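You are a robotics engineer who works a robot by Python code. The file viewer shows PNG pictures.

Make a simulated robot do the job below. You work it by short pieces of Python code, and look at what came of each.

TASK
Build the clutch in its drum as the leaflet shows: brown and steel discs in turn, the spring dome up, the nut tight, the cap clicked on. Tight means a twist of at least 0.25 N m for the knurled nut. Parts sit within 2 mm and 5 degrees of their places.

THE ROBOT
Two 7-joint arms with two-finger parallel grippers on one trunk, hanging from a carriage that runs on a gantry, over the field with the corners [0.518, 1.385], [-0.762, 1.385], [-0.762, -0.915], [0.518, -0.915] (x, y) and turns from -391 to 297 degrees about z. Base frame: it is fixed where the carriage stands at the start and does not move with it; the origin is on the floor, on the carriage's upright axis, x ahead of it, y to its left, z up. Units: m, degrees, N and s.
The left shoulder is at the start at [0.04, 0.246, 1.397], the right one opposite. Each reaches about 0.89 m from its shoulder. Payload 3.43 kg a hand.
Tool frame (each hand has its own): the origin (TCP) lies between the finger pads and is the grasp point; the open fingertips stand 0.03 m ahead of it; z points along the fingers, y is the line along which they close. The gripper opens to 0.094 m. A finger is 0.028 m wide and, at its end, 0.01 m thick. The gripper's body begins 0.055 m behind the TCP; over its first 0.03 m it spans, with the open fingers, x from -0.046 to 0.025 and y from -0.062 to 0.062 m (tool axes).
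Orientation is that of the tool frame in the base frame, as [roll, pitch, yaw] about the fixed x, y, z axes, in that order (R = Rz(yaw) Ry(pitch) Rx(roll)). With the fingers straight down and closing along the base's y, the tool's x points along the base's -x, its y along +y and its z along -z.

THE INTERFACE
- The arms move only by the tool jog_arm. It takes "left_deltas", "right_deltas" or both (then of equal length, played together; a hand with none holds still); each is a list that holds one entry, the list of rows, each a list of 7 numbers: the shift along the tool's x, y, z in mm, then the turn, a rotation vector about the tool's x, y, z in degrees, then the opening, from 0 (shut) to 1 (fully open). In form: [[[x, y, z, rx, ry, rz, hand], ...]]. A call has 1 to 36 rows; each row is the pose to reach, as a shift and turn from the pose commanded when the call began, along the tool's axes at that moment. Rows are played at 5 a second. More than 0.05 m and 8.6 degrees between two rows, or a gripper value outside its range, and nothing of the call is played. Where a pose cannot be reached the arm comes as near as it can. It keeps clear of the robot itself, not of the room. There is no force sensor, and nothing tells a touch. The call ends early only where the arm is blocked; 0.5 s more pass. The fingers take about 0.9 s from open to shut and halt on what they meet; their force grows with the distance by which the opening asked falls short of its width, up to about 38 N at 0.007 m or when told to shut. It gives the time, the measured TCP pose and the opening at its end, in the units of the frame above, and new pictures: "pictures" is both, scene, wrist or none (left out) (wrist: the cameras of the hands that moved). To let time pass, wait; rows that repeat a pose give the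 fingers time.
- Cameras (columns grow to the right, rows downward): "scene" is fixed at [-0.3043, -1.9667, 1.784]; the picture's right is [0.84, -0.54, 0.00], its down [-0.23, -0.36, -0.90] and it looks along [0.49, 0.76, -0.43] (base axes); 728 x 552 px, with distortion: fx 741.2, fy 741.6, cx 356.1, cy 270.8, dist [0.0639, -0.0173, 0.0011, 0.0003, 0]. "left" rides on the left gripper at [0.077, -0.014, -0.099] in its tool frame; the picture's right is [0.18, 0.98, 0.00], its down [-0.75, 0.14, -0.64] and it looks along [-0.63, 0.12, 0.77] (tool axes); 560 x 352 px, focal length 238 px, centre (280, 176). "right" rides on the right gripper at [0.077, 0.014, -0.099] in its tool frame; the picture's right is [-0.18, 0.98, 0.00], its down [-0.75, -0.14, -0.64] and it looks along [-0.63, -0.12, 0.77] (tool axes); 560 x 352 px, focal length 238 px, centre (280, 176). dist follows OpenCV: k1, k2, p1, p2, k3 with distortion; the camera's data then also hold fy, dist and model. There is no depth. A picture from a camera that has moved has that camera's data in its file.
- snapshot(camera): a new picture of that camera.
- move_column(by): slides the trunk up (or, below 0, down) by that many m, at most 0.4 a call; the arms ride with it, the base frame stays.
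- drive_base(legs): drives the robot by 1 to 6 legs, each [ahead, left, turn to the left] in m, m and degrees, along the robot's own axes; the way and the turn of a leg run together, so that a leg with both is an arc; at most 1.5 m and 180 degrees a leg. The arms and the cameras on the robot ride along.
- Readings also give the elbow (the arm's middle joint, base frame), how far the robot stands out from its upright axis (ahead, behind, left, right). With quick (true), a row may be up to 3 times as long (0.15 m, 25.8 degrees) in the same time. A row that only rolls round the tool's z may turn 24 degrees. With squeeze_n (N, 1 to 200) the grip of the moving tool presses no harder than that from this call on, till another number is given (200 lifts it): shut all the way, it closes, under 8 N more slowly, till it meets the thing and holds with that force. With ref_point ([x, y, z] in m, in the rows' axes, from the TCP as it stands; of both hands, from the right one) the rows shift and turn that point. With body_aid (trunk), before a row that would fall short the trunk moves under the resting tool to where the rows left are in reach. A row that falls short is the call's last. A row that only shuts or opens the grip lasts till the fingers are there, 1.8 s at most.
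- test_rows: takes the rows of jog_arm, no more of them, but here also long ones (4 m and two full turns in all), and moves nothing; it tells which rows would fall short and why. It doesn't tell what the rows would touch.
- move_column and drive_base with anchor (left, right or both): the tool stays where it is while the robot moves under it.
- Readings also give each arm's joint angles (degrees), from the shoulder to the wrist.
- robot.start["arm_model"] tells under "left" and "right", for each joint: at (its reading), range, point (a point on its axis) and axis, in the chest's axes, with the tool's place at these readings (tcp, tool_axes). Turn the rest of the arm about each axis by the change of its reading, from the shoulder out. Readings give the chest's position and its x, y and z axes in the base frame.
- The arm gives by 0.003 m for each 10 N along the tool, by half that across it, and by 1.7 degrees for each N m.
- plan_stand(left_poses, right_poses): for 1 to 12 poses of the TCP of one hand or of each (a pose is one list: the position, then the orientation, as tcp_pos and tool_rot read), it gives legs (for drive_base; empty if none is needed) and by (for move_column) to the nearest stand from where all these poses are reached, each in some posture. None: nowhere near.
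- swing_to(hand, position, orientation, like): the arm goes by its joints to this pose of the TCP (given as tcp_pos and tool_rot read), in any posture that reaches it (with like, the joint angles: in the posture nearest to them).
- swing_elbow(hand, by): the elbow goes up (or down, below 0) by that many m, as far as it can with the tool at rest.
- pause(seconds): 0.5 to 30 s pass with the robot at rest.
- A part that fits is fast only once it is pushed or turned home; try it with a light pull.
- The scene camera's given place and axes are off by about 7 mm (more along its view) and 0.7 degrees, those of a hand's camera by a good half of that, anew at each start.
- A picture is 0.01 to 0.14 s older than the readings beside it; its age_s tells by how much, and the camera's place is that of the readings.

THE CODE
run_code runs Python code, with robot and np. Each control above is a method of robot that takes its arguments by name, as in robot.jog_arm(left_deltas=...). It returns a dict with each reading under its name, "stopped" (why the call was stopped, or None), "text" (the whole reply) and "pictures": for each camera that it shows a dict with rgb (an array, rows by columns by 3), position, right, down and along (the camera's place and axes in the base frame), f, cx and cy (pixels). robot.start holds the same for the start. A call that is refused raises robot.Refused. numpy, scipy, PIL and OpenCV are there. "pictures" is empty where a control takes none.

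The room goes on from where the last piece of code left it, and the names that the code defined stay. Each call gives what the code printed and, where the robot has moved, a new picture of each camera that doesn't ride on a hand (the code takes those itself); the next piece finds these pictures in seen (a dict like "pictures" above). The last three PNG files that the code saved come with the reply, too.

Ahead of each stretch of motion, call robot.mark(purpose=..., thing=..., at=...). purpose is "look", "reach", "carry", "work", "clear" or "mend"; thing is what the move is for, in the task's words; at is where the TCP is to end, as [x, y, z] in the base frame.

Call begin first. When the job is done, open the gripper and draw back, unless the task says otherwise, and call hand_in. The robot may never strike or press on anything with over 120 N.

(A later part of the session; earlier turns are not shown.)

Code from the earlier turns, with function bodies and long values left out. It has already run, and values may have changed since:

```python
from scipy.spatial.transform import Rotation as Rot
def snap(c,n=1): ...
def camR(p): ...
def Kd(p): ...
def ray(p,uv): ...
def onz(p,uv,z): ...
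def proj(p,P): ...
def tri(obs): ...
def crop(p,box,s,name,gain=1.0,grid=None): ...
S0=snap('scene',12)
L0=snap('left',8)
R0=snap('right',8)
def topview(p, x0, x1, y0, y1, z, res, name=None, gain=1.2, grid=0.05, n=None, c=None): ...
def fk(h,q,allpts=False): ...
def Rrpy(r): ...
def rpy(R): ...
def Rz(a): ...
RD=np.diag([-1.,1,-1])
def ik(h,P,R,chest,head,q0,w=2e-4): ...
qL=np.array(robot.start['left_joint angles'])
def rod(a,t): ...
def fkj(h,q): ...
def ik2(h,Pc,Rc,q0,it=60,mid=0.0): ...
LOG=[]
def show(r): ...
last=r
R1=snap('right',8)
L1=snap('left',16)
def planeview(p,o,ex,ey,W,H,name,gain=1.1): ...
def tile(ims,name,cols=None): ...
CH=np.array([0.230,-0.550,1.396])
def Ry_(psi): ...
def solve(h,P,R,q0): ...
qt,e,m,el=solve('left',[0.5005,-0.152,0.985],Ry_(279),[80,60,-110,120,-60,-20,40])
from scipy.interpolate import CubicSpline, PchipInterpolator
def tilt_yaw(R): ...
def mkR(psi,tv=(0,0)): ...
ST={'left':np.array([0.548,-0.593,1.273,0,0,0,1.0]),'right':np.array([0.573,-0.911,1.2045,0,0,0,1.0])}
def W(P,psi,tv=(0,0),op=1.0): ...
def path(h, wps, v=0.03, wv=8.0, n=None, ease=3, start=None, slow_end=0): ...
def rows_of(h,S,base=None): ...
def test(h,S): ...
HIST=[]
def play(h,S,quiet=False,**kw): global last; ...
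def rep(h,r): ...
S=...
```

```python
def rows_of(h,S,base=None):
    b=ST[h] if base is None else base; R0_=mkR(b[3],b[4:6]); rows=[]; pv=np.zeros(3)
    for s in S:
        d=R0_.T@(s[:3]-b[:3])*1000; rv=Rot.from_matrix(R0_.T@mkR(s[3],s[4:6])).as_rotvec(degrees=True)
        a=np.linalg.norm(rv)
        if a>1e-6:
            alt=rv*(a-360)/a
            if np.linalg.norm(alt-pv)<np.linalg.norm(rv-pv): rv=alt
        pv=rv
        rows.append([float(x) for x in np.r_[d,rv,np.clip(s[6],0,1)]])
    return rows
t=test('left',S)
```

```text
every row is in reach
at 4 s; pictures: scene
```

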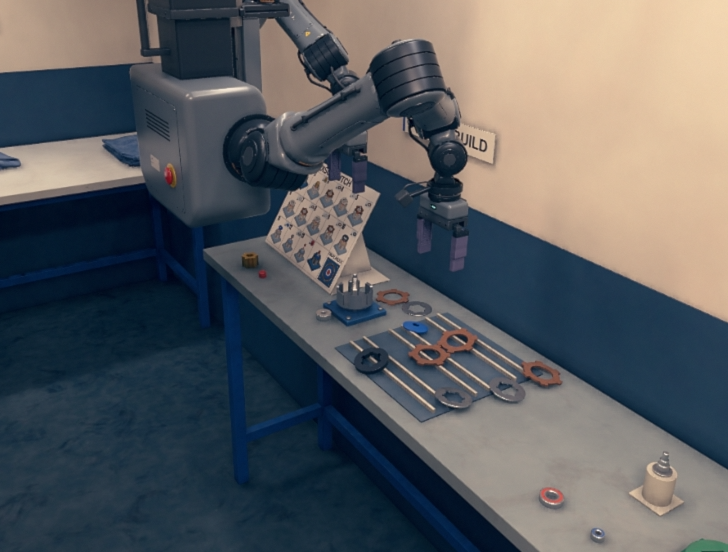

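```python
robot.mark(purpose='reach',thing='hub',at=[0.5005,-0.152,0.925])
play('left',S)
PICS={}
def shot(h,name,n=8):
    p=snap(h,n)
    if h!='scene': p['st']=ST[h].copy(); p['rd']=(np.array(last[h+'_tcp_pos']),Rrpy(last[h+'_tool_rot']),last[h+'_opening'],np.array(last[h+'_joint angles']))
    PICS[name]=p; return p
L2=shot('left','L2')
print({k:v for k,v in L2.items() if k not in('rgb','flt')})
crop(L2,(0,0,560,260),2.8,'a.png',1.3,20)
u=proj(L2,[0.5005,-0.152,0.9])[0].astype(int)
crop(L2,(u[0]-45,u[1]-45,u[0]+45,u[1]+45),12,'b.png',1.3,10)
```

```text
left stopped: None t 11.2 cmd [  0.5005  -0.152    0.99   279.       0.       0.       0.75  ] 
  err mm [ 0.4 -0.3  0. ] deg [-0.02  0.1   0.2 ] open 0.071 q [88.6, 86.0, -120.2, 127.9, -64.2, -18.9, 46.8] chest [0.2311, -0.552, 1.3972]
   ["left joints allow a turn about the tool's z of: [220.0, -120.0]"]
{'position': array([ 0.4761, -0.0778,  1.0891]), 'right': array([ 0.9409,  0.3387, -0.0002]), 'down': array([ 0.26  , -0.7216,  0.6416]), 'along': array([ 0.2172, -0.6038, -0.7669]), 'f': 238.5, 'cx': 280.0, 'cy': 176.0, 'age_s': 0.035, 'cam': 'left', 'st': array([  0.5005,  -0.152 ,   0.99  , 279.    ,   0.    ,   0.    ,
         0.75  ]), 'rd': (array([ 0.5009, -0.1523,  0.99  ]), array([[-0.1599,  0.9871, -0.0017],
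       [ 0.9871,  0.1599, -0.0003],
       [-0.    , -0.0017, -1.    ]]), 0.071, array([  88.6,   86. , -120.2,  127.9,  -64.2,  -18.9,   46.8]))}
at 11 s; pictures: scene, a.png, b.png
```

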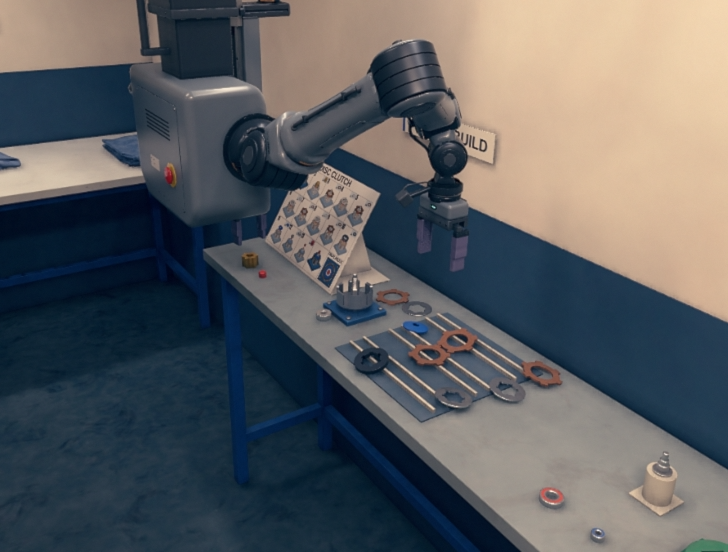

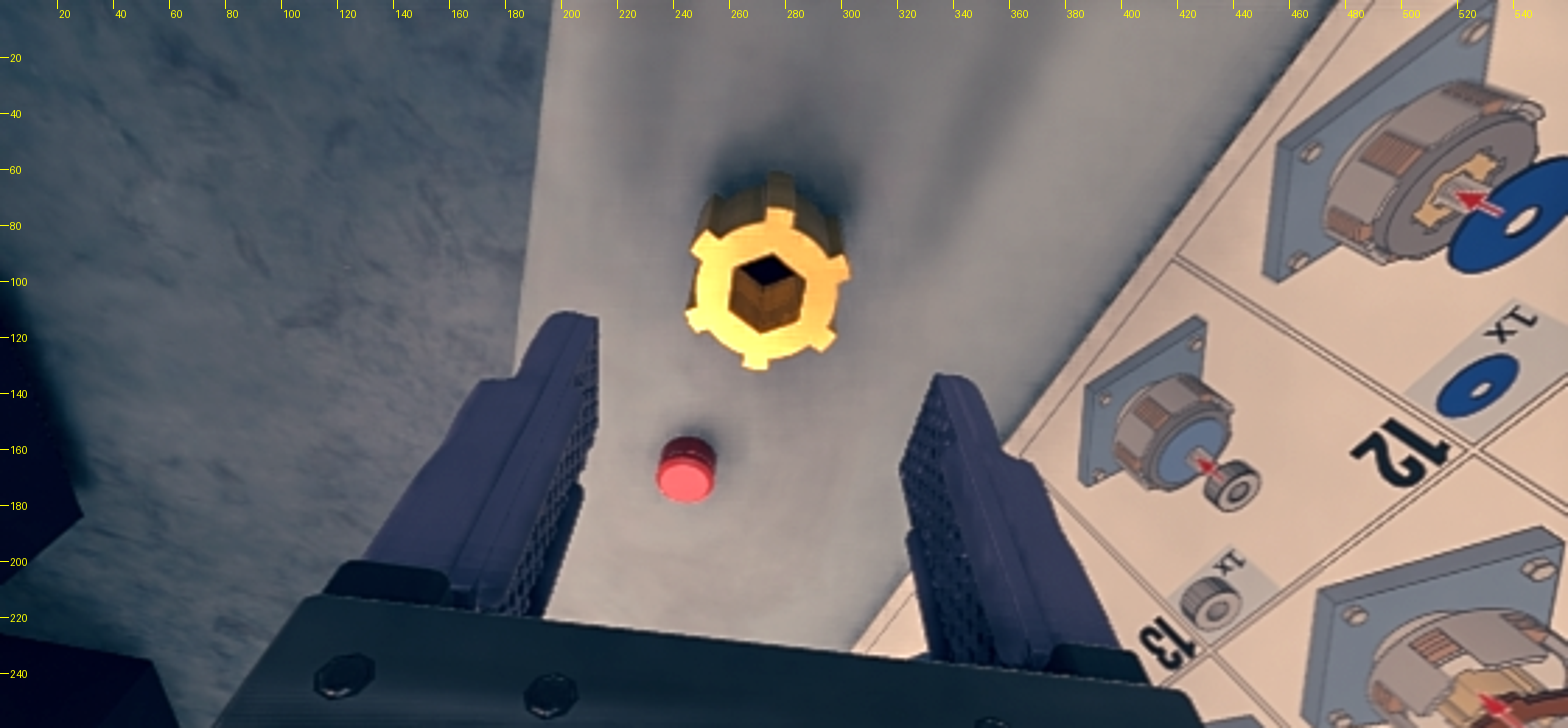

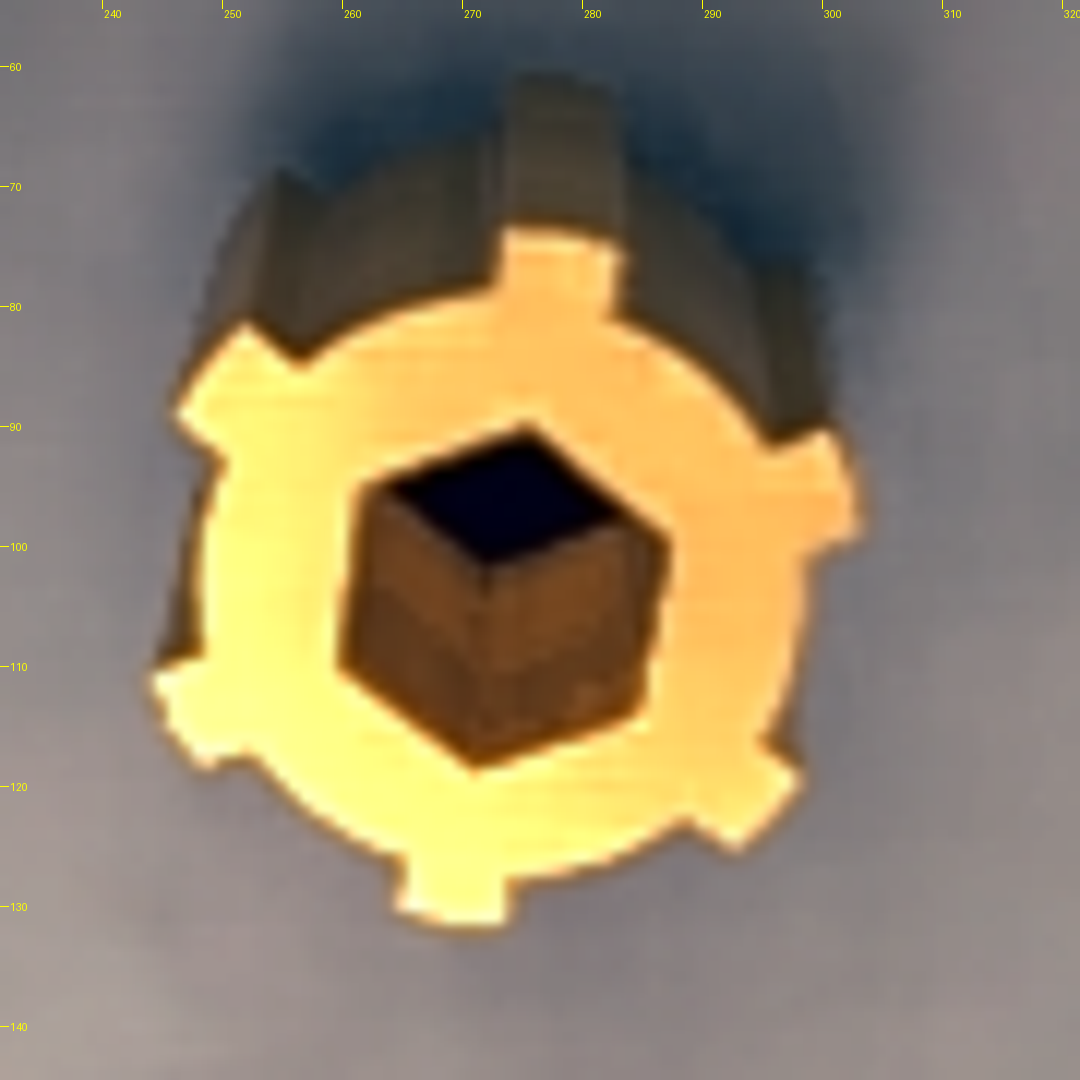

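```python
src=r'''
import numpy as np, cv2
from scipy.spatial.transform import Rotation as Rot
from scipy.optimize import least_squares
from PIL import Image, ImageDraw
def rv(v):
    v=np.radians(np.asarray(v,float)); a=np.sqrt(v@v)
    if a<1e-12: return np.eye(3)
    x,y,z=v/a; K=np.array([[0,-z,y],[z,0,-x],[-y,x,0]]); return np.eye(3)+np.sin(a)*K+(1-np.cos(a))*K@K
def orth(M):
    U,_,Vt=np.linalg.svd(M); return U@Vt
def mount(s):
    al=np.array([-0.6307,0.118*s,0.767]); al/=np.linalg.norm(al); r=np.array([0.184*s,0.983,0.0]); r-=al*(r@al); r/=np.linalg.norm(r)
    return np.array([r,np.cross(al,r),al]).T, np.array([0.077,-0.0143*s,-0.0992])
MOUNT={'left':mount(1),'right':mount(-1)}
PAR={}; PRI={}; SH={}; OBJ={}; MEAS={}
def setp(n,v,sig=None):
    PAR[n]=np.array(v,float)
    if sig is not None: PRI[n]=(np.array(v,float),np.array(sig,float)*np.ones(len(v)))
for c in ('left','right'): setp('cam_'+c,np.zeros(6),[3,3,3,.4,.4,.4])
setp('cam_scene',np.zeros(6),[6,6,10,.7,.7,.7])
for c in ('left','right','scene'): setp('bias_'+c,[0.],[0.3])
def toolpose(n):
    s=SH[n]; d=PAR['d_'+n]; return rv(d[3:])@s['R'], s['P']+d[:3]*1e-3
def camintool(c):
    d=PAR['cam_'+c]; Rm,pm=MOUNT[c]; return rv(d[3:])@Rm, pm+d[:3]*1e-3
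def campose(n):
    s=SH[n]
    if s['cam']=='scene':
        d=PAR['cam_scene']; return s['R']@rv(d[3:]), s['P']+s['R']@d[:3]*1e-3
    R,P=toolpose(n); Rm,pm=camintool(s['cam']); return R@Rm, P+R@pm
def project(n,X):
    s=SH[n]; R,P=campose(n); Pc=(np.atleast_2d(X)-P)@R; z=np.maximum(Pc[:,2],1e-4); a=Pc[:,0]/z; b=Pc[:,1]/z; K=s['K']; d=s['dist']
    if d[0]!=0:
        r2=a*a+b*b; k=1+d[0]*r2+d[1]*r2*r2; a,b=a*k+2*d[2]*a*b+d[3]*(r2+2*a*a), b*k+d[2]*(r2+2*b*b)+2*d[3]*a*b
    return np.stack([K[0,0]*a+K[0,2]-.5,K[1,1]*b+K[1,2]-.5],1)
def pixray(n,uv):
    s=SH[n]; R,P=campose(n); m=cv2.undistortPoints(np.array([[uv]],float)+.5,s['K'],s['dist'])[0,0]; v=R@np.array([m[0],m[1],1.]); return P,v/np.linalg.norm(v)
def pix2z(n,uv,z):
    P,v=pixray(n,uv); return P+v*(z-P[2])/v[2]
def triang(obs):
    A=np.zeros((3,3));b=np.zeros(3)
    for n,uv in obs:
        P,v=pixray(n,uv);M=np.eye(3)-np.outer(v,v);A+=M;b+=M@P
    X=np.linalg.solve(A,b); return X,[np.round(project(n,X)[0]-uv,1) for n,uv in obs]
# ---- geometry in mm
def arc(r,a0,a1,n): 
    a=np.radians(np.linspace(a0,a1,n)); return np.stack([r*np.cos(a),r*np.sin(a)],1)
def circ(r,n=48): return arc(r,0,360,n+1)[:-1]
def rot2(p,a):
    a=np.radians(a); return p@np.array([[np.cos(a),np.sin(a)],[-np.sin(a),np.cos(a)]])
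def splined(r0,r1,w,n=7,rnd=False):
    a=np.degrees(np.arcsin(w/2/r0)); x1=np.sqrt(r1*r1-w*w/4) if rnd else r1
    one=np.vstack([[[x1,-w/2],[r1,0],[x1,w/2]],arc(r0,a,60-a,n)])
    return np.vstack([rot2(one,60*k) for k in range(6)])
def hexa(af,ph=0): return rot2(circ(af/np.sqrt(3),6),ph)
class G:
    def __init__(s): s.A=[];s.B=[];s.tag=[];s.cnt=[];s.solids=[]
    def segs(s,A,B,tag):
        s.A.append(np.atleast_2d(A));s.B.append(np.atleast_2d(B));s.tag+=[tag]*len(s.A[-1])
    def loop(s,p,z,tag,closed=True):
        q=np.c_[p,np.full(len(p),z)]
        if closed: s.segs(q,np.roll(q,-1,0),tag)
        else: s.segs(q[:-1],q[1:],tag)
    def vert(s,p,z0,z1,tag): s.segs(np.c_[p,np.full(len(p),z0)],np.c_[p,np.full(len(p),z1)],tag)
    def solid(s,loops,z0,z1): s.solids.append((loops,z0,z1))
    def done(s): s.A=np.vstack(s.A);s.B=np.vstack(s.B);s.tag=np.array(s.tag);return s
GEOM={}; _gc={}
def geom(kind):
    d=PAR['dim_'+kind]; key=(kind,d.tobytes(),id(GEOM[kind]))
    if key not in _gc:
        if len(_gc)>400: _gc.clear()
        _gc[key]=GEOM[kind](*d).done()
    return _gc[key]
RD=np.diag([-1.,1,-1])
def poseR(p): return rv([p[4],p[5],0])@rv([0,0,p[3]])
def objpose(o,n=None):
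    """pose params: x y z (mm), yaw, tx, ty. held: in a frame at the TCP that is the base's when the hand is at RD"""
    ob=OBJ[o]; p=PAR['p_'+o]; R=poseR(p); P=p[:3]*1e-3
    if ob.get('held'):
        m=n if SH[n]['cam']==ob['held'] else SH[n]['with'][ob['held']]
        Rt,Pt=toolpose(m); M=Rt@RD; return M@R, Pt+M@P
    if ob.get('on'):
        R2,P2=objpose(ob['on'],n); return R2@R, P2+R2@P
    return R,P
def inpoly(loops,Q):
    c=np.zeros(len(Q),int)
    for L in loops:
        a=L[None];b=np.roll(L,-1,0)[None];q=Q[:,None]
        cond=(a[...,1]>q[...,1])!=(b[...,1]>q[...,1])
        with np.errstate(all='ignore'): xi=a[...,0]+(q[...,1]-a[...,1])*(b[...,0]-a[...,0])/(b[...,1]-a[...,1])
        c+=(cond&(q[...,0]<xi)).sum(1)
    return c%2==1
def blocked(solids,X,C,eps):
    D=C-X; L=np.linalg.norm(D,axis=1,keepdims=True); D=D/L; X=X+D*eps; out=np.zeros(len(X),bool); L=L[:,0]
    for loops,z0,z1 in solids:
        for z in (z0,z1):
            with np.errstate(all='ignore'): t=(z-X[:,2])/D[:,2]
            k=(t>0)&(t<L)&~out
            if k.any(): out[np.where(k)[0][inpoly(loops,(X[k]+D[k]*t[k,None])[:,:2])]]=True
        for Lp in loops:
            a=Lp[None];e=(np.roll(Lp,-1,0)-Lp)[None];w=a-X[:,None,:2];d=D[:,None,:2]
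            den=d[...,0]*e[...,1]-d[...,1]*e[...,0]
            with np.errstate(all='ignore'):
                t=(w[...,0]*e[...,1]-w[...,1]*e[...,0])/den; u=(w[...,0]*d[...,1]-w[...,1]*d[...,0])/den; z=X[:,None,2]+t*D[:,None,2]
            out|=((t>0)&(t<L[:,None])&(u>=0)&(u<=1)&(z>z0)&(z<z1)).any(1)
    return out
def rect(x0,x1,y0,y1): return np.array([[x0,y0],[x1,y0],[x1,y1],[x0,y1]],float)
def hand_solids(w,m=1.2):
    h=w*500; S=[([rect(-46-m,25+m,-62-m,62+m)],-85,-55+m)]
    for s in (1,-1):
        S+=[([rect(-14-m,14+m,s*(h-m),s*(h+11+m))],5,30+m),([rect(-14-m,14+m,s*(h-m),s*(h+21+m))],-56,11+m)]
    return S
def visible(n,X,objs,eps=0.35):
    s=SH[n]; C=campose(n)[1]; ok=np.ones(len(X),bool)
    for o in objs:
        R,P=objpose(o,n); ok[ok]&=~blocked(geom(OBJ[o]['kind']).solids,(X[ok]-P)@R*1e3,(C-P)@R*1e3,eps)
    hs=([n] if s['cam']!='scene' else [])+list(s.get('with',{}).values())
    for m in hs:
        R,P=toolpose(m); ok[ok]&=~blocked(hand_solids(SH[m]['w']),(X[ok]-P)@R*1e3,(C-P)@R*1e3,0.0)
    return ok
def wpts(n,o,si,fr):
    g=geom(OBJ[o]['kind']); R,P=objpose(o,n); return (g.A[si]+(g.B[si]-g.A[si])*fr[:,None])@R.T*1e-3+P
def samples(n,o,tags=None,step=1.5,occ=None,trim=0.0):
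    g=geom(OBJ[o]['kind']); al=np.arange(len(g.A))
    a=project(n,wpts(n,o,al,np.zeros(len(al)))); b=project(n,wpts(n,o,al,np.ones(len(al)))); L=np.minimum(np.linalg.norm(b-a,axis=1),900)
    si=[];fr=[]
    for i in al:
        if tags is not None and g.tag[i] not in tags: continue
        k=max(1,int(round(L[i]/step))); f=(np.arange(k)+.5)/k; si+=[i]*k; fr+=list(f)
    si=np.array(si,int);fr=np.array(fr); X=wpts(n,o,si,fr); uv=project(n,X); H,Wd=SH[n]['img'].shape[:2]
    ok=(uv[:,0]>3)&(uv[:,0]<Wd-4)&(uv[:,1]>3)&(uv[:,1]<H-4)
    if not OBJ[o].get('novis'): ok[ok]&=visible(n,X[ok],list(dict.fromkeys([o]+list(occ if occ is not None else SH[n].get('objs',[])))))
    si,fr,uv=si[ok],fr[ok],uv[ok]; t=(b-a)[si]; t/=np.linalg.norm(t,axis=1,keepdims=True)+1e-9
    return si,fr,uv,np.stack([t[:,1],-t[:,0]],1)
def measure(n,o,rad=2.5,tags=None,occ=None,gmin=4.0,wt=1.0,feat=None,keep=None):
    si,fr,uv,nr=samples(n,o,tags,occ=occ)
    if keep is not None:
        k=keep(uv); si,fr,uv,nr=si[k],fr[k],uv[k],nr[k]
    if len(si)==0: MEAS.pop((n,o),None); return 0
    img=SH[n]['img'] if feat is None else feat(SH[n]['img']).astype(np.float32)
    ds=np.arange(-rad-1,rad+1.01,0.25); prof=0; tg=np.stack([-nr[:,1],nr[:,0]],1)
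    for off in (-.5,0,.5):
        Q=(uv[:,None]+nr[:,None]*ds[None,:,None]+tg[:,None]*off).astype(np.float32)
        prof=prof+cv2.remap(img,Q[...,0],Q[...,1],cv2.INTER_CUBIC,borderMode=cv2.BORDER_REPLICATE)/3
    if prof.ndim==2: prof=prof[...,None]
    d=(prof[:,4:]-prof[:,:-4]); gm=np.sqrt((d**2).mean(2)); dd=ds[2:-2]
    pk=np.zeros_like(gm,bool); pk[:,1:-1]=(gm[:,1:-1]>gm[:,:-2])&(gm[:,1:-1]>=gm[:,2:])
    sc=np.where(pk,np.sqrt(gm)*np.exp(-.5*(dd/(rad*0.7))**2),0); j=np.clip(sc.argmax(1),1,len(dd)-2); r=np.arange(len(j))
    g0,g1,g2=gm[r,j-1],gm[r,j],gm[r,j+1]; off=dd[j]+0.25*np.clip(.5*(g0-g2)/(g0-2*g1+g2-1e-9),-1,1)
    ok=(sc.max(1)>0)&(g1>gmin); sg=np.clip(d[r,j].mean(1)/(g1+1e-9),-1,1)
    MEAS[(n,o)]=dict(si=si[ok],fr=fr[ok],m=(uv+nr*off[:,None])[ok],nr=nr[ok],w=wt*np.minimum(1,g1[ok]/15)**.5,sg=sg[ok]); return int(ok.sum())
def res(k):
    n,o=k; M=MEAS[k]; return ((project(n,wpts(n,o,M['si'],M['fr']))-M['m'])*M['nr']).sum(1)-PAR['bias_'+SH[n]['cam']][0]*M['sg']
EXTRA={}
def deps(k):
    n,o=k; s=SH[n]; D={'cam_'+s['cam'],'bias_'+s['cam'],'d_'+n,'p_'+o,'dim_'+OBJ[o]['kind']}
    ob=OBJ[o]
    while ob.get('on'): D.add('p_'+ob['on']); ob=OBJ[ob['on']]
    if ob.get('held') and s['cam']!=ob['held']: D.add('d_'+s['with'][ob['held']])
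    return D
COV={}
def solve_(free,keys=None,it=5,sig=0.8,c=0.45,verbose=False):
    keys=[k for k in (keys or list(MEAS)) if k in MEAS and deps(k)&set(free)]
    idx={};N=0
    for f in free: idx[f]=N; N+=len(PAR[f])
    for _ in range(it):
        H=np.zeros((N,N));g=np.zeros(N)
        def acc(fun,D,wf):
            r=fun(); w=wf(r); cols=[];J=[]
            for f in free:
                if f not in D: continue
                for i in range(len(PAR[f])):
                    if f in PRI and PRI[f][1][i]<1e-4: continue
                    old=PAR[f]; v=old.copy(); v[i]+=0.01; PAR[f]=v; J.append((fun()-r)/0.01*w); PAR[f]=old; cols.append(idx[f]+i)
            if cols:
                J=np.array(J); H[np.ix_(cols,cols)]+=J@J.T; g[cols]+=J@(r*w)
        for k in keys: acc(lambda:res(k),deps(k),lambda r:MEAS[k]['w']/sig/np.sqrt(1+(r/c)**2))
        for nm,(fun,D) in EXTRA.items():
            if set(D)&set(free): acc(fun,set(D),lambda r:np.ones(len(r)))
        for f in free:
            i=np.arange(len(PAR[f]))+idx[f]
            if f in PRI: m,s=PRI[f]; s=np.maximum(s,1e-5); H[i,i]+=1/s**2; g[i]+=(PAR[f]-m)/s**2
            else: H[i,i]+=1e-4
        dx=-np.linalg.solve(H,g)
        for f in free: PAR[f]=PAR[f]+dx[idx[f]:idx[f]+len(PAR[f])]
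    sd=np.sqrt(np.diag(np.linalg.inv(H)))
    for f in free: COV[f]=sd[idx[f]:idx[f]+len(PAR[f])]
def report(free=(),keys=()):
    for f in free: print(f,PAR[f].round(2),'+-',COV.get(f,np.zeros(1)).round(2))
    for k in keys:
        if k in MEAS: r=res(k); print(k,len(r),'mad %.2f'%np.median(np.abs(r)),'in %.2f'%(np.abs(r)<.6).mean())
def overlay(n,objs,s=6,box=None,gain=1.2,pad=12,tags=None,meas=True,gamma=1.0):
    U=[samples(n,o,tags,step=0.9)[2] for o in objs]
    if box is None:
        A=np.vstack(U); box=(int(A[:,0].min())-pad,int(A[:,1].min())-pad,int(A[:,0].max())+pad,int(A[:,1].max())+pad)
    if s>40: s=s/max(box[2]-box[0],box[3]-box[1])
    a=np.clip((SH[n]['img']/255*gain).clip(0,1)**gamma*255,0,255).astype(np.uint8)
    im=Image.fromarray(a).crop(box).resize((int((box[2]-box[0])*s),int((box[3]-box[1])*s)),Image.BICUBIC); d=ImageDraw.Draw(im)
    for u,col in zip(U,[(0,255,0),(255,0,255),(0,255,255),(255,255,0),(255,0,0)]*4):
        for x,y in (u+.5-box[:2])*s: d.rectangle([x-.6,y-.6,x+.6,y+.6],fill=col)
    for x in range((box[0]//20+1)*20,box[2],20): X=(x+.5-box[0])*s; d.line([X,0,X,6],fill=(255,255,0)); d.text((X+2,6),str(x),fill=(255,255,0))
    for y in range((box[1]//20+1)*20,box[3],20): Y=(y+.5-box[1])*s; d.line([0,Y,6,Y],fill=(255,255,0)); d.text((8,Y-5),str(y),fill=(255,255,0))
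    d.text((im.width-50,im.height-12),n,fill=(255,255,255))
    return im
def addobj(o,kind,p,sig=(20,20,20,20,10,10),**kw): OBJ[o]=dict(kind=kind,**kw); setp('p_'+o,p,sig)
def rectify(n,c,half,res,R=np.eye(3),gain=1.2,gamma=1.0,grid=10):
    k=int(2*half/res); u=(half-(np.arange(k)+.5)*res)*1e-3; X,Y=np.meshgrid(u,u,indexing='ij')
    P=np.array(c)+np.stack([X,Y,0*X],-1).reshape(-1,3)@R.T; uv=project(n,P).reshape(k,k,2).astype(np.float32)
    out=cv2.remap(SH[n]['img'],uv[...,0],uv[...,1],cv2.INTER_CUBIC); im=Image.fromarray(((out/255*gain).clip(0,1)**gamma*255).astype(np.uint8)); d=ImageDraw.Draw(im)
    if grid:
        for a in np.arange(-(half//grid)*grid,half,grid):
            for b in np.arange(-(half//grid)*grid,half,grid):
                x=(half-b)/res;y=(half-a)/res; r=2 if a==0 and b==0 else .7; d.rectangle([x-r,y-r,x+r,y+r],fill=(0,255,0))
    d.text((2,2),n,fill=(255,255,0)); return im
'''
open('vis.py','w').write(src); exec(src)
def addshot(name,p,rd=None,cmd=None,w=None,sig=(.45,.45,.45,.08,.08,.08),**kw):
    K,d=Kd(p); s=dict(img=p['flt'].astype(np.float32),cam=p['cam'],K=K,dist=d,**kw)
    if p['cam']=='scene': s['R']=orth(camR(p)); s['P']=np.array(p['position'])
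    else:
        Rm,pm=MOUNT[p['cam']]; Rt=orth(camR(p))@Rm.T; Rs=[Rt]; 
        if rd is not None: Rs.append(rd[1])
        s['R']=orth(sum(Rs)); Ps=[np.array(p['position'])-s['R']@pm]
        if rd is not None: Ps.append(rd[0])
        if cmd is not None: Ps.append(cmd[:3])
        s['P']=np.mean(Ps,0); s['w']=w if w is not None else rd[2]; s['Ps']=Ps; s['Rs']=Rs
    SH[name]=s; setp('d_'+name,np.zeros(6),sig)
def rdof(r,h): return (np.array(r[h+'_tcp_pos']),Rrpy(r[h+'_tool_rot']),r[h+'_opening'])
addshot('S0',S0); addshot('L0',L0,rdof(robot.start,'left')); addshot('R0',R0,rdof(robot.start,'right'))
addshot('L1',L1,rdof(LOG[0],'left')); addshot('R1',R1,rdof(LOG[0],'right')); addshot('L2',L2,L2['rd'],L2['st'])
for n in ('L0','R0','L1','R1','L2'): print(n,(np.array(SH[n]['Ps'])*1000).round(1).tolist(),Rot.from_matrix(SH[n]['Rs'][0]@SH[n]['Rs'][1].T).as_rotvec(degrees=True).round(2))
def fingerov(n,box,s=9):
    im=Image.fromarray(((SH[n]['img']/255*1.5).clip(0,1)**.7*255).astype(np.uint8)).crop(box).resize(((box[2]-box[0])*s,(box[3]-box[1])*s),Image.BICUBIC); d=ImageDraw.Draw(im)
    R,P=toolpose(n);h=SH[n]['w']/2
    for sg in (1,-1):
        for L in ([[.014,sg*h,-.03],[.014,sg*h,.03],[-.014,sg*h,.03],[-.014,sg*h,-.03]],[[.014,sg*h,.03],[.014,sg*(h+.01),.03]]):
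            u=(project(n,np.array(L)@R.T+P)+.5-box[:2])*s; d.line([tuple(x) for x in u],fill=(0,255,0))
    return im
tile([fingerov('L2',(160,100,380,220),7),fingerov('L1',(160,100,380,220),7)],'a.png',1)
tile([fingerov('R1',(170,90,390,220),7)],'b.png',1)
```

```text
L0 [[317.8, -41.6, 1272.9], [317.6, -43.2, 1272.8]] [-0.05 -0.05  0.13]
R0 [[342.2, -359.5, 1205.8], [342.7, -360.8, 1204.2]] [-0.15 -0.07  0.09]
L1 [[548.9, -593.7, 1272.6], [548.0, -592.9, 1274.1]] [-0.15  0.01  0.08]
R1 [[571.9, -910.8, 1205.6], [573.1, -912.4, 1204.2]] [-0.04 -0.11  0.06]
L2 [[502.4, -151.5, 989.9], [500.9, -152.3, 990.0], [500.5, -152.0, 990.0]] [ 0.01 -0.09 -0.  ]
at 11 s; pictures: a.png, b.png
```

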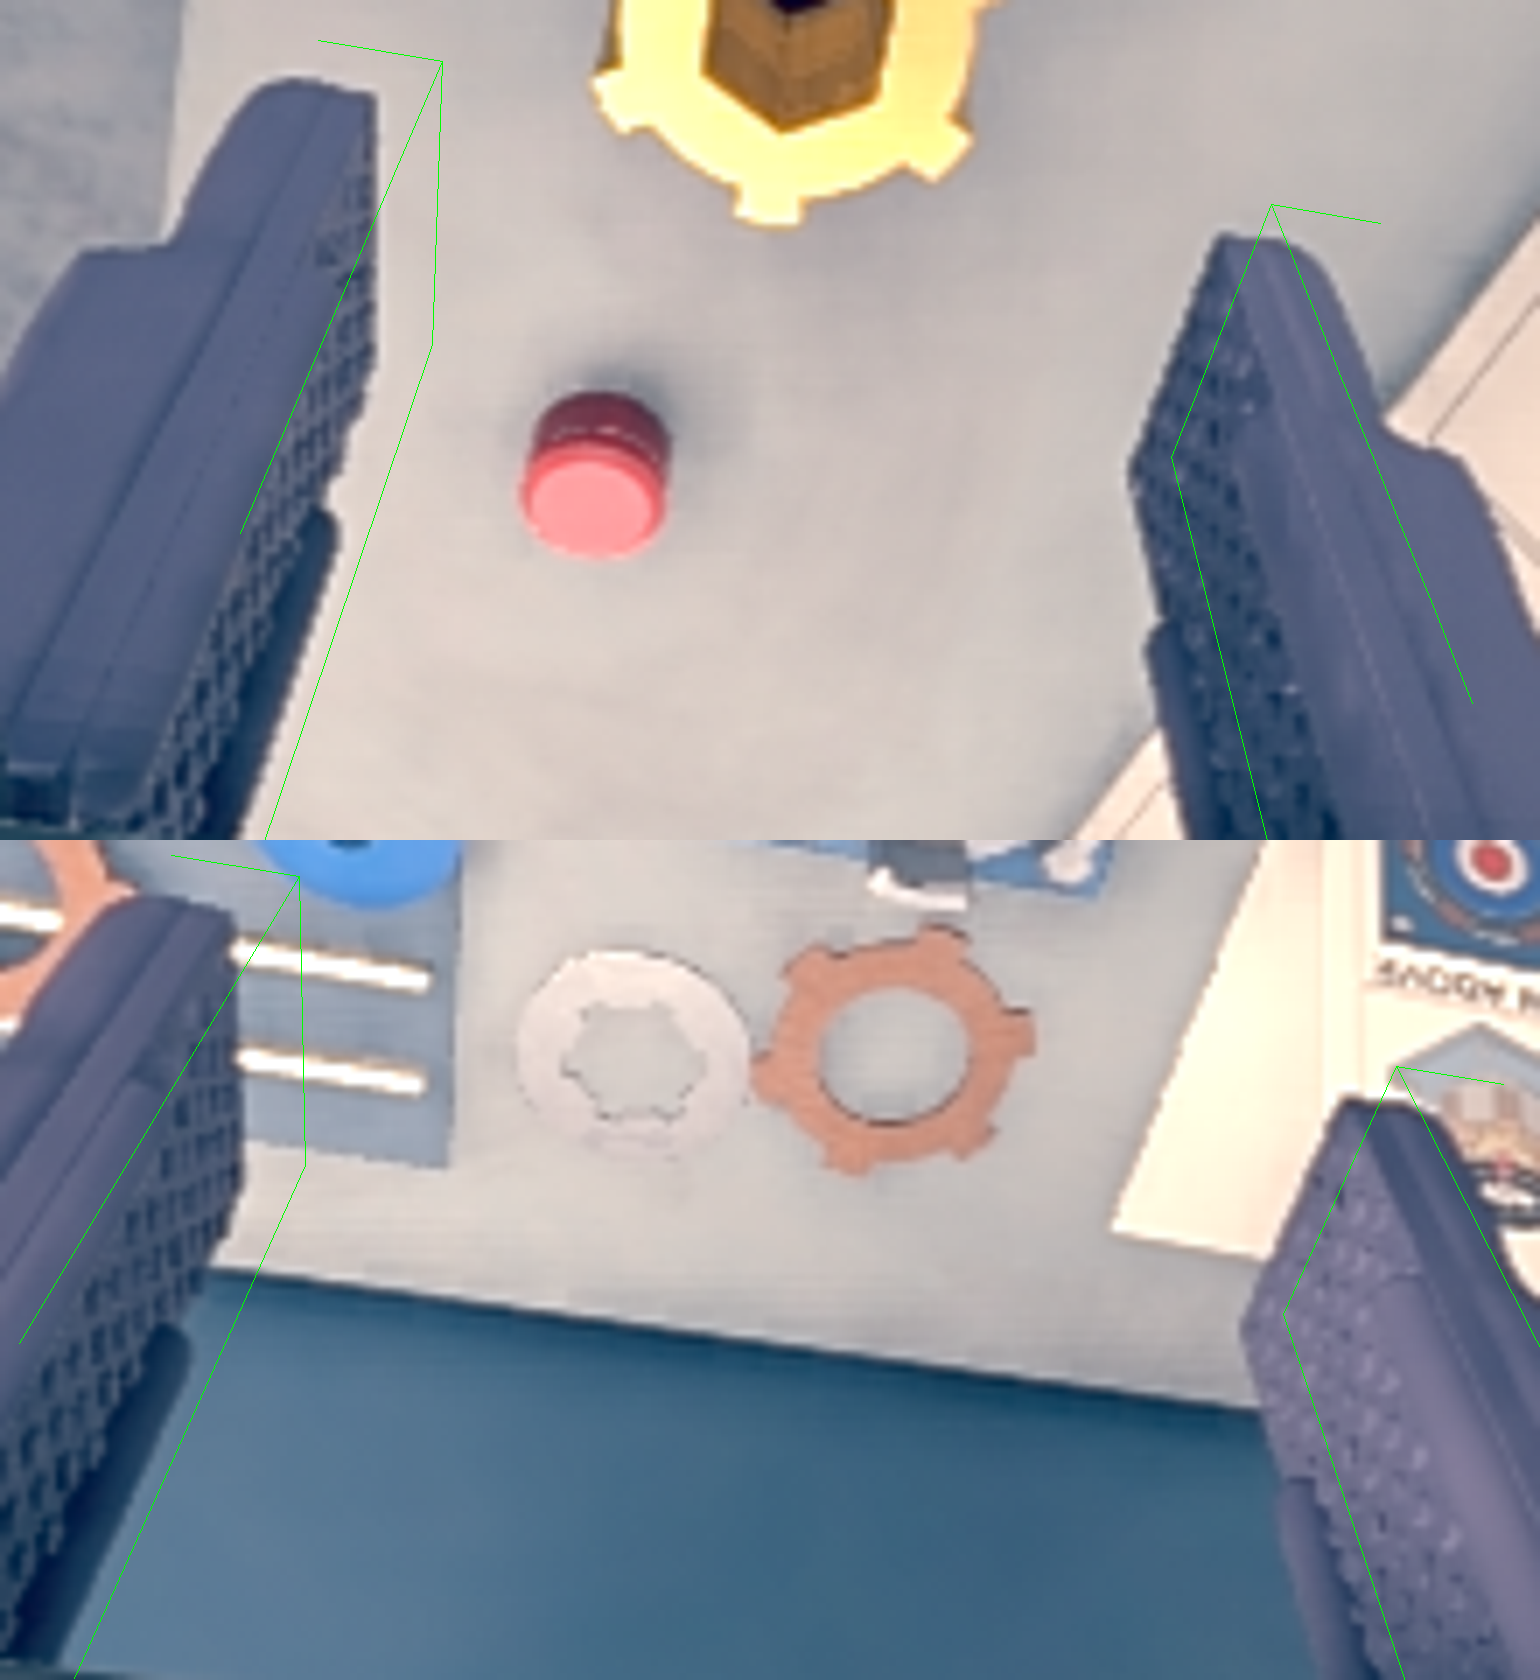

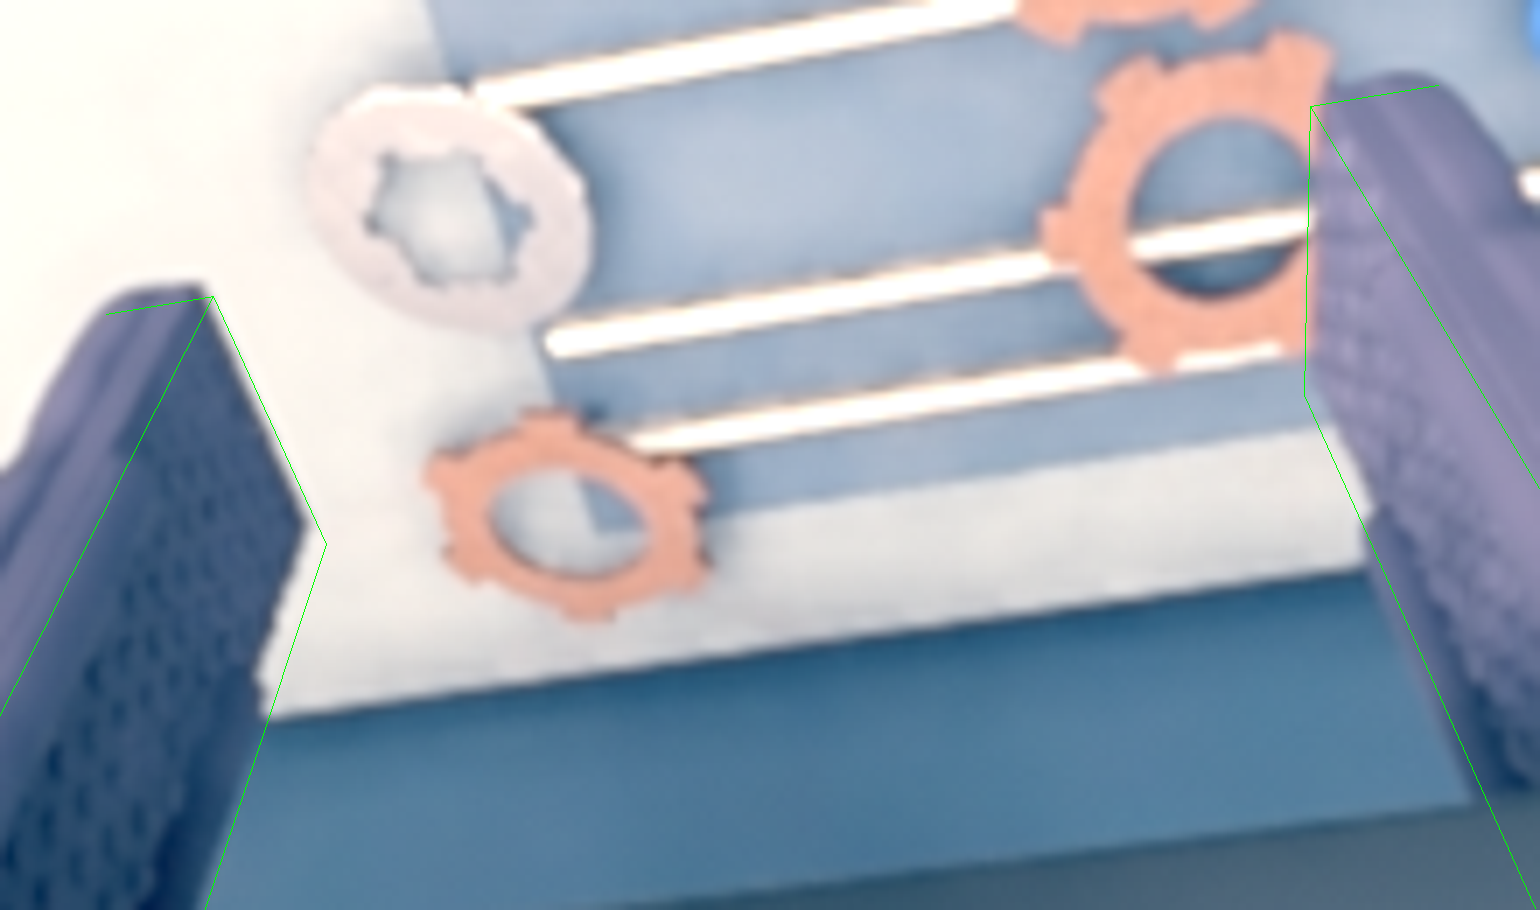

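```python
_objpose=objpose
def objpose(o,n=None):
    ob=OBJ[o]
    if 'finger' in ob:
        Rt,Pt=toolpose(n); s=ob['finger']; return Rt@np.diag([1.,s,1.]), Pt+Rt@np.array([0,s*SH[n]['w']/2,0])
    return _objpose(o,n)
def g_finger(hw,dy,zt):
    g=G(); g.segs([-10,dy,zt],[11,dy,zt],'t'); g.segs([hw,dy+1.5,zt],[hw,dy+5,zt],'n'); g.segs([-hw,dy,zt-4],[-hw,dy,zt-16],'f'); return g
GEOM['finger']=g_finger; setp('dim_finger',[13.7,0,30],[.5,.4,.3])
for nm,s in (('fA',1),('fB',-1)): addobj(nm,'finger',np.zeros(6),finger=s,novis=True)
SH['L2']['w']=0.0705
FP={'L2':[(213.2,113.1),(213.2,150.9),(334.1,132.6),(320.5,166.6)],'L1':[(192.6,109.8),(194.5,150.2),(351.2,136.4),(336.4,169.5)],'R1':[(198.8,130.1),(213.5,163.8),(357.4,101.6),(356.6,139.5)]}
def fres():
    o=[]
    for n,uv in FP.items():
        R,P=toolpose(n);h=SH[n]['w']/2;X=np.array([[.0135,-h,.03],[-.0135,-h,.03],[.0135,h,.03],[-.0135,h,.03]])@R.T+P
        o.append((project(n,X)-uv).ravel()/1.0)
    return np.concatenate(o)
EXTRA['f']=(fres,['cam_left','cam_right'])
PTS={'hub':[('S0',(250,256)),('L0',(212.5,122)),('R0',(413,116)),('L1',(524.3,56.5)),('L2',(273.3,104.3))],
 'top':[('S0',(354.2,274.0)),('R0',(213,214)),('L1',(298.3,92.5))],
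 'b1':[('S0',(348,317.3)),('L0',(-1,111)),('L1',(274.6,42.3))],
 'b2':[('S0',(328.5,302.3)),('L0',(48,117.5)),('R0',(235.5,166)),('L1',(326.7,53))],
 'b3':[('S0',(380,308)),('R1',(488,57)),('L1',(266.7,94.7))],
 'lbl':[('S0',(265,240)),('L0',(266,166)),('R0',(465,151)),('L1',(524,120))],
 'lbr':[('S0',(331,294)),('L0',(88,136)),('R0',(268,173)),('L1',(349,80))]}
for k,o in PTS.items(): PAR['X'+k]=triang(o)[0]*1e3
def pres(): return np.concatenate([(project(n,PAR['X'+k]*1e-3)[0]-uv)/0.8 for k,o in PTS.items() for n,uv in o])
CAMS=['cam_left','cam_right','cam_scene']; DS=['d_'+n for n in SH if n!='S0']
EXTRA['p']=(pres,CAMS+DS+['X'+k for k in PTS])
solve_(CAMS+DS+['X'+k for k in PTS]); report(CAMS+['X'+k for k in PTS]); print(fres().round(1),pres().round(1))
```

```text
cam_left [ 2.14  4.19  2.72 -0.26 -0.11  0.16] +- [0.6  0.51 0.63 0.16 0.18 0.12]
cam_right [-3.02  0.35  0.78  0.19 -0.01  0.03] +- [0.69 0.69 0.81 0.21 0.21 0.17]
cam_scene [ 0.18 -1.41 -1.02  0.12 -0.04 -0.43] +- [5.42 5.6  8.56 0.17 0.16 0.38]
Xhub [ 500.59 -149.09  908.25] +- [0.77 0.94 1.84]
Xtop [ 607.24 -545.73  984.33] +- [1.53 1.42 2.16]
Xb1 [ 560.46 -592.42  894.58] +- [1.5  1.72 2.02]
Xb2 [ 559.77 -497.58  895.34] +- [1.41 1.58 1.87]
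Xb3 [ 656.   -593.23  894.76] +- [1.73 2.   2.75]
Xlbl [615.93 -16.84 884.66] +- [1.83 2.15 2.72]
Xlbr [ 601.88 -436.66  883.02] +- [1.55 1.63 1.99]
[ 0.8 -0.   0.5  1.  -1.2  0.1 -0.5  0.8  0.2 -0.2  0.3 -1.   0.2 -0.7
  0.2  0.3 -0.5 -1.5  0.7 -0.1  0.  -0.5 -0.1  2.4] [-0.6  0.  -1.1  0.4 -0.7  0.1  0.4  0.2  0.1 -0.5  0.1 -0.2  0.8  0.6
 -0.5 -0.7  0.4  0.2 -0.3 -0.4  0.5  0.3  0.1 -0.  -0.1  0.5  0.4 -0.2
 -0.2 -0.4  0.2 -0.   0.  -0.1  0.   0.   0.5  0.5 -0.2  0.5 -0.3 -0.7
  0.6  0.5 -0.6 -0.5  0.5  0.1 -0.2  0.1 -0.6 -0.2]
at 11 s; pictures: none, as the robot has not moved
```

```python
def g_hub(r0,r1,w,af,h):
    g=G(); o=splined(r0,r1,w,rnd=True); i=hexa(af)
    g.loop(o,h,'top'); g.loop(i,h,'topi'); g.loop(o,0,'bot'); g.loop(i,0,'boti'); g.solid([o,i],0,h); return g
GEOM['hub']=g_hub; setp('dim_hub',[20,23.5,7,20,28],[2,2,2,2,4])
ZT=880.0
addobj('hub','hub',[500.6,-149,ZT,39,0,0],[20,20,20,20,1e-5,1e-5])
def wallpoly(ri,ro,sw,n=6):
    ai=30-np.degrees(np.arcsin(sw/2/ri)); ao=30-np.degrees(np.arcsin(sw/2/ro))
    return np.vstack([arc(ro,-ao,ao,n),arc(ri,ai,-ai,n)])
def g_drum(hb,zb,ri,ro,sw,zf,zw,af,zh,rs,zs,rt,zt,bo,rb,zbo,byaw,hyaw):
    g=G(); b=rot2(rect(-hb,hb,-hb,hb),byaw); g.loop(b,zb,'base'); g.loop(b,0,'baseb'); g.solid([b],0,zb)
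    for k in range(4):
        c=rot2(np.array([[bo,bo]]),90*k+byaw); p=circ(rb,12)+c; g.loop(p,zbo,'bolt'); g.solid([p],zb,zbo)
    o=circ(ro,72); g.loop(o,zb,'foot'); g.solid([o],zb,zf)
    w=wallpoly(ri,ro,sw); ao=30-np.degrees(np.arcsin(sw/2/ro))
    for k in range(6):
        p=rot2(w,60*k); g.loop(p,zw,'wall'); g.loop(p[5:],zf,'wallb',False); g.loop(p[[11,0]],zf,'wallb',False); g.vert(p[[0,5,6,11]],zf,zw-1.5,'wallv'); g.solid([p],zf,zw)
        g.loop(rot2(arc(ro,ao,60-ao,4),60*k),zf,'floor',False)
    hx=hexa(af,hyaw); g.loop(hx,zf,'hexb'); g.loop(hx,zh,'hext'); g.vert(hx,zf,zh-1,'hexv'); g.solid([hx],zf,zh)
    g.loop(circ(rs,24),zs,'sh'); g.solid([circ(rs,24)],zh,zs); g.loop(circ(rt,20),zt,'tip'); g.solid([circ(rt,20)],zs,zt)
    return g
GEOM['drum']=g_drum
DN='hb zb ri ro sw zf zw af zh rs zs rt zt bo rb zbo byaw hyaw'.split()
setp('dim_drum',[58,10,42,46.5,17,21,52,19,48,8,92,5.5,104,48,5,15,0,0],[3,3,3,3,3,5,5,2,6,1,6,1,4,3,1,3,2,5])
addobj('drum','drum',[608,-545.3,ZT,-0.5,0,0],[20,20,20,20,1e-5,1e-5])
for n in SH: SH[n]['objs']=['hub','drum']
tile([overlay(n,['drum'],520,pad=5,gain=1.3) for n in ('S0','L0','R0','L1','R1')]+[overlay('L2',['hub'],520,pad=5)],'a.png',3)
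```

```text
at 11 s; pictures: a.png
```

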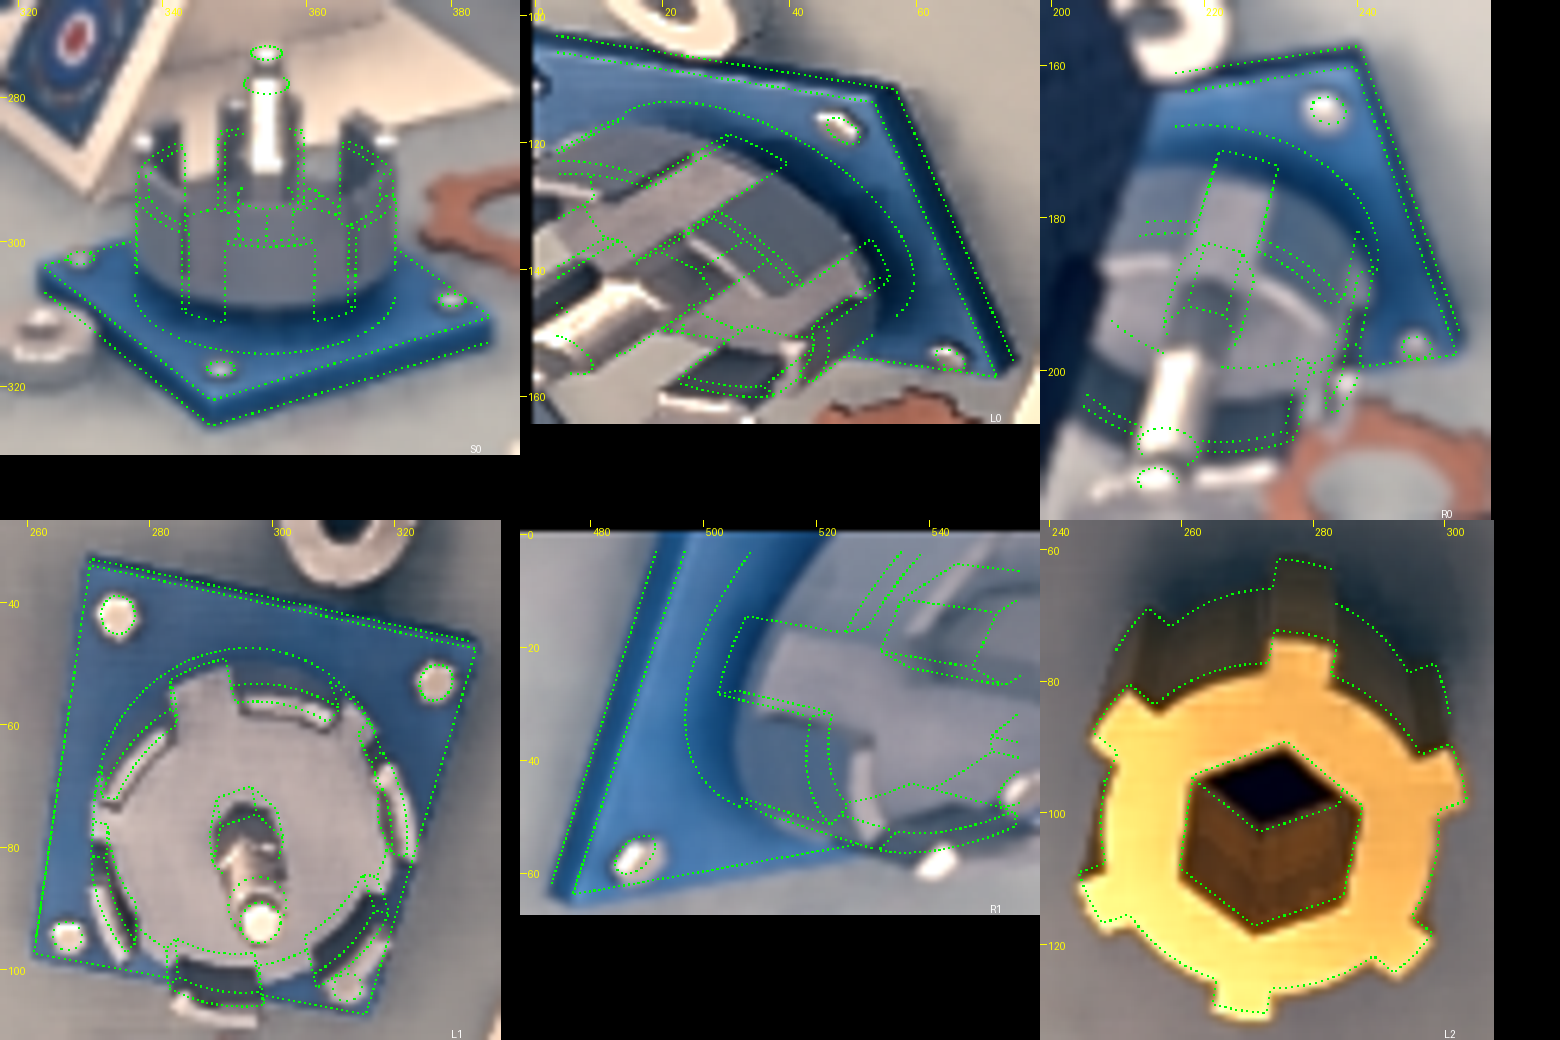

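```python
def g_drum(hb,zb,ri,ro,sw,zf,zw,af,zh,rs,zs,rt,zt,bo,rb,zbo,byaw,hyaw,zfb):
    g=G(); b=rot2(rect(-hb,hb,-hb,hb),byaw); g.loop(b,zb,'base'); g.loop(b,0,'baseb'); g.solid([b],0,zb)
    for k in range(4):
        c=rot2(np.array([[bo,bo]]),90*k+byaw); p=circ(rb,12)+c; g.loop(p,zbo,'bolt'); g.solid([p],zb,zbo)
    o=circ(ro,72); g.loop(o,zfb,'foot'); g.solid([o],zfb,zf)
    w=wallpoly(ri,ro,sw); ao=30-np.degrees(np.arcsin(sw/2/ro))
    for k in range(6):
        p=rot2(w,60*k); g.loop(p,zw,'wall'); g.loop(p[5:],zf,'wallb',False); g.loop(p[[11,0]],zf,'wallb',False); g.vert(p[[0,5,6,11]],zf,zw-1.5,'wallv'); g.solid([p],zf,zw)
        g.loop(rot2(arc(ro,ao,60-ao,4),60*k),zf,'floor',False)
    hx=hexa(af,hyaw); g.loop(hx,zf,'hexb'); g.loop(hx,zh,'hext'); g.vert(hx,zf,zh-1,'hexv'); g.solid([hx],zf,zh)
    g.loop(circ(rs,24),zs,'sh'); g.solid([circ(rs,24)],zh,zs); g.loop(circ(rt,20),zt,'tip'); g.solid([circ(rt,20)],zs,zt)
    return g
GEOM['drum']=g_drum; DN.append('zfb')
setp('dim_drum',[59,10,42,46,17,32,63,19,60,8,92,5.5,104,48,5,15,0,0,27],[3,3,3,3,3,5,5,2,6,1,6,1,4,3,1,3,2,5,5])
EXTRA['tab']=(lambda:np.array([(PAR['p_hub'][2]-PAR['p_drum'][2])/0.05]),['p_hub','p_drum'])
FREE=CAMS+DS+['X'+k for k in PTS]+['p_hub','dim_hub','p_drum','dim_drum','dim_finger']
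for rad in (2.5,2,1.5,1.2,1.2):
    for n in ('S0','L0','R0','L1','R1'): measure(n,'drum',rad,wt=.6)
    for n in ('L0','R0','L1','L2'): measure(n,'hub',rad,wt=.7)
    for n in ('L1','L2','R1','R0','L0'):
        for f in ('fA','fB'): measure(n,f,rad,wt=.7)
    solve_(FREE,it=3)
report(CAMS+['p_hub','dim_hub','p_drum','dim_finger'],list(MEAS)); print(dict(zip(DN,PAR['dim_drum'].round(1))))
tile([overlay(n,['drum'],520,pad=5,gain=1.3) for n in ('S0','L0','R0','L1','R1')]+[overlay('L2',['hub'],520,pad=5)],'a.png',3)
```

```text
cam_left [ 2.73  3.7   2.19 -0.41 -0.23  0.03] +- [0.4  0.25 0.45 0.08 0.11 0.08]
cam_right [-2.61 -0.14  1.2   0.06 -0.08 -0.15] +- [0.42 0.33 0.47 0.1  0.13 0.08]
cam_scene [ 0.98  0.05  0.33  0.21 -0.08 -0.6 ] +- [5.02 5.2  6.48 0.16 0.15 0.25]
p_hub [ 500.55 -148.11  880.26   39.77    0.      0.  ] +- [0.44 0.45 0.84 0.37 0.   0.  ]
dim_hub [19.33 23.29  7.09 20.21 31.93] +- [0.13 0.16 0.27 0.23 0.49]
p_drum [ 608.64 -543.82  880.26   -0.07    0.      0.  ] +- [0.57 0.56 0.84 0.22 0.   0.  ]
dim_finger [13.56  0.18 29.98] +- [0.13 0.16 0.24]
('S0', 'drum') 419 mad 0.21 in 0.83
('L0', 'drum') 503 mad 0.17 in 0.91
('R0', 'drum') 391 mad 0.25 in 0.82
('L1', 'drum') 715 mad 0.21 in 0.89
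('R1', 'drum') 389 mad 0.15 in 0.84
('L0', 'hub') 105 mad 0.14 in 0.96
('R0', 'hub') 35 mad 0.30 in 0.89
('L1', 'hub') 128 mad 0.20 in 0.97
('L2', 'hub') 276 mad 0.16 in 0.97
('L1', 'fA') 31 mad 0.11 in 1.00
('L1', 'fB') 34 mad 0.14 in 0.94
('L2', 'fA') 31 mad 0.52 in 0.68
('L2', 'fB') 32 mad 0.33 in 0.97
('R1', 'fA') 32 mad 0.13 in 1.00
('R1', 'fB') 32 mad 0.06 in 1.00
('R0', 'fA') 33 mad 0.12 in 0.91
('R0', 'fB') 32 mad 0.09 in 1.00
('L0', 'fA') 31 mad 0.35 in 0.97
('L0', 'fB') 34 mad 0.17 in 0.97
{'hb': np.float64(59.8), 'zb': np.float64(11.1), 'ri': np.float64(41.1), 'ro': np.float64(46.9), 'sw': np.float64(18.2), 'zf': np.float64(34.3), 'zw': np.float64(64.8), 'af': np.float64(18.9), 'zh': np.float64(64.9), 'rs': np.float64(8.1), 'zs': np.float64(92.4), 'rt': np.float64(5.0), 'zt': np.float64(103.6), 'bo': np.float64(48.0), 'rb': np.float64(5.6), 'zbo': np.float64(16.0), 'byaw': np.float64(0.1), 'hyaw': np.float64(-2.9), 'zfb': np.float64(28.9)}
at 11 s; pictures: a.png
```

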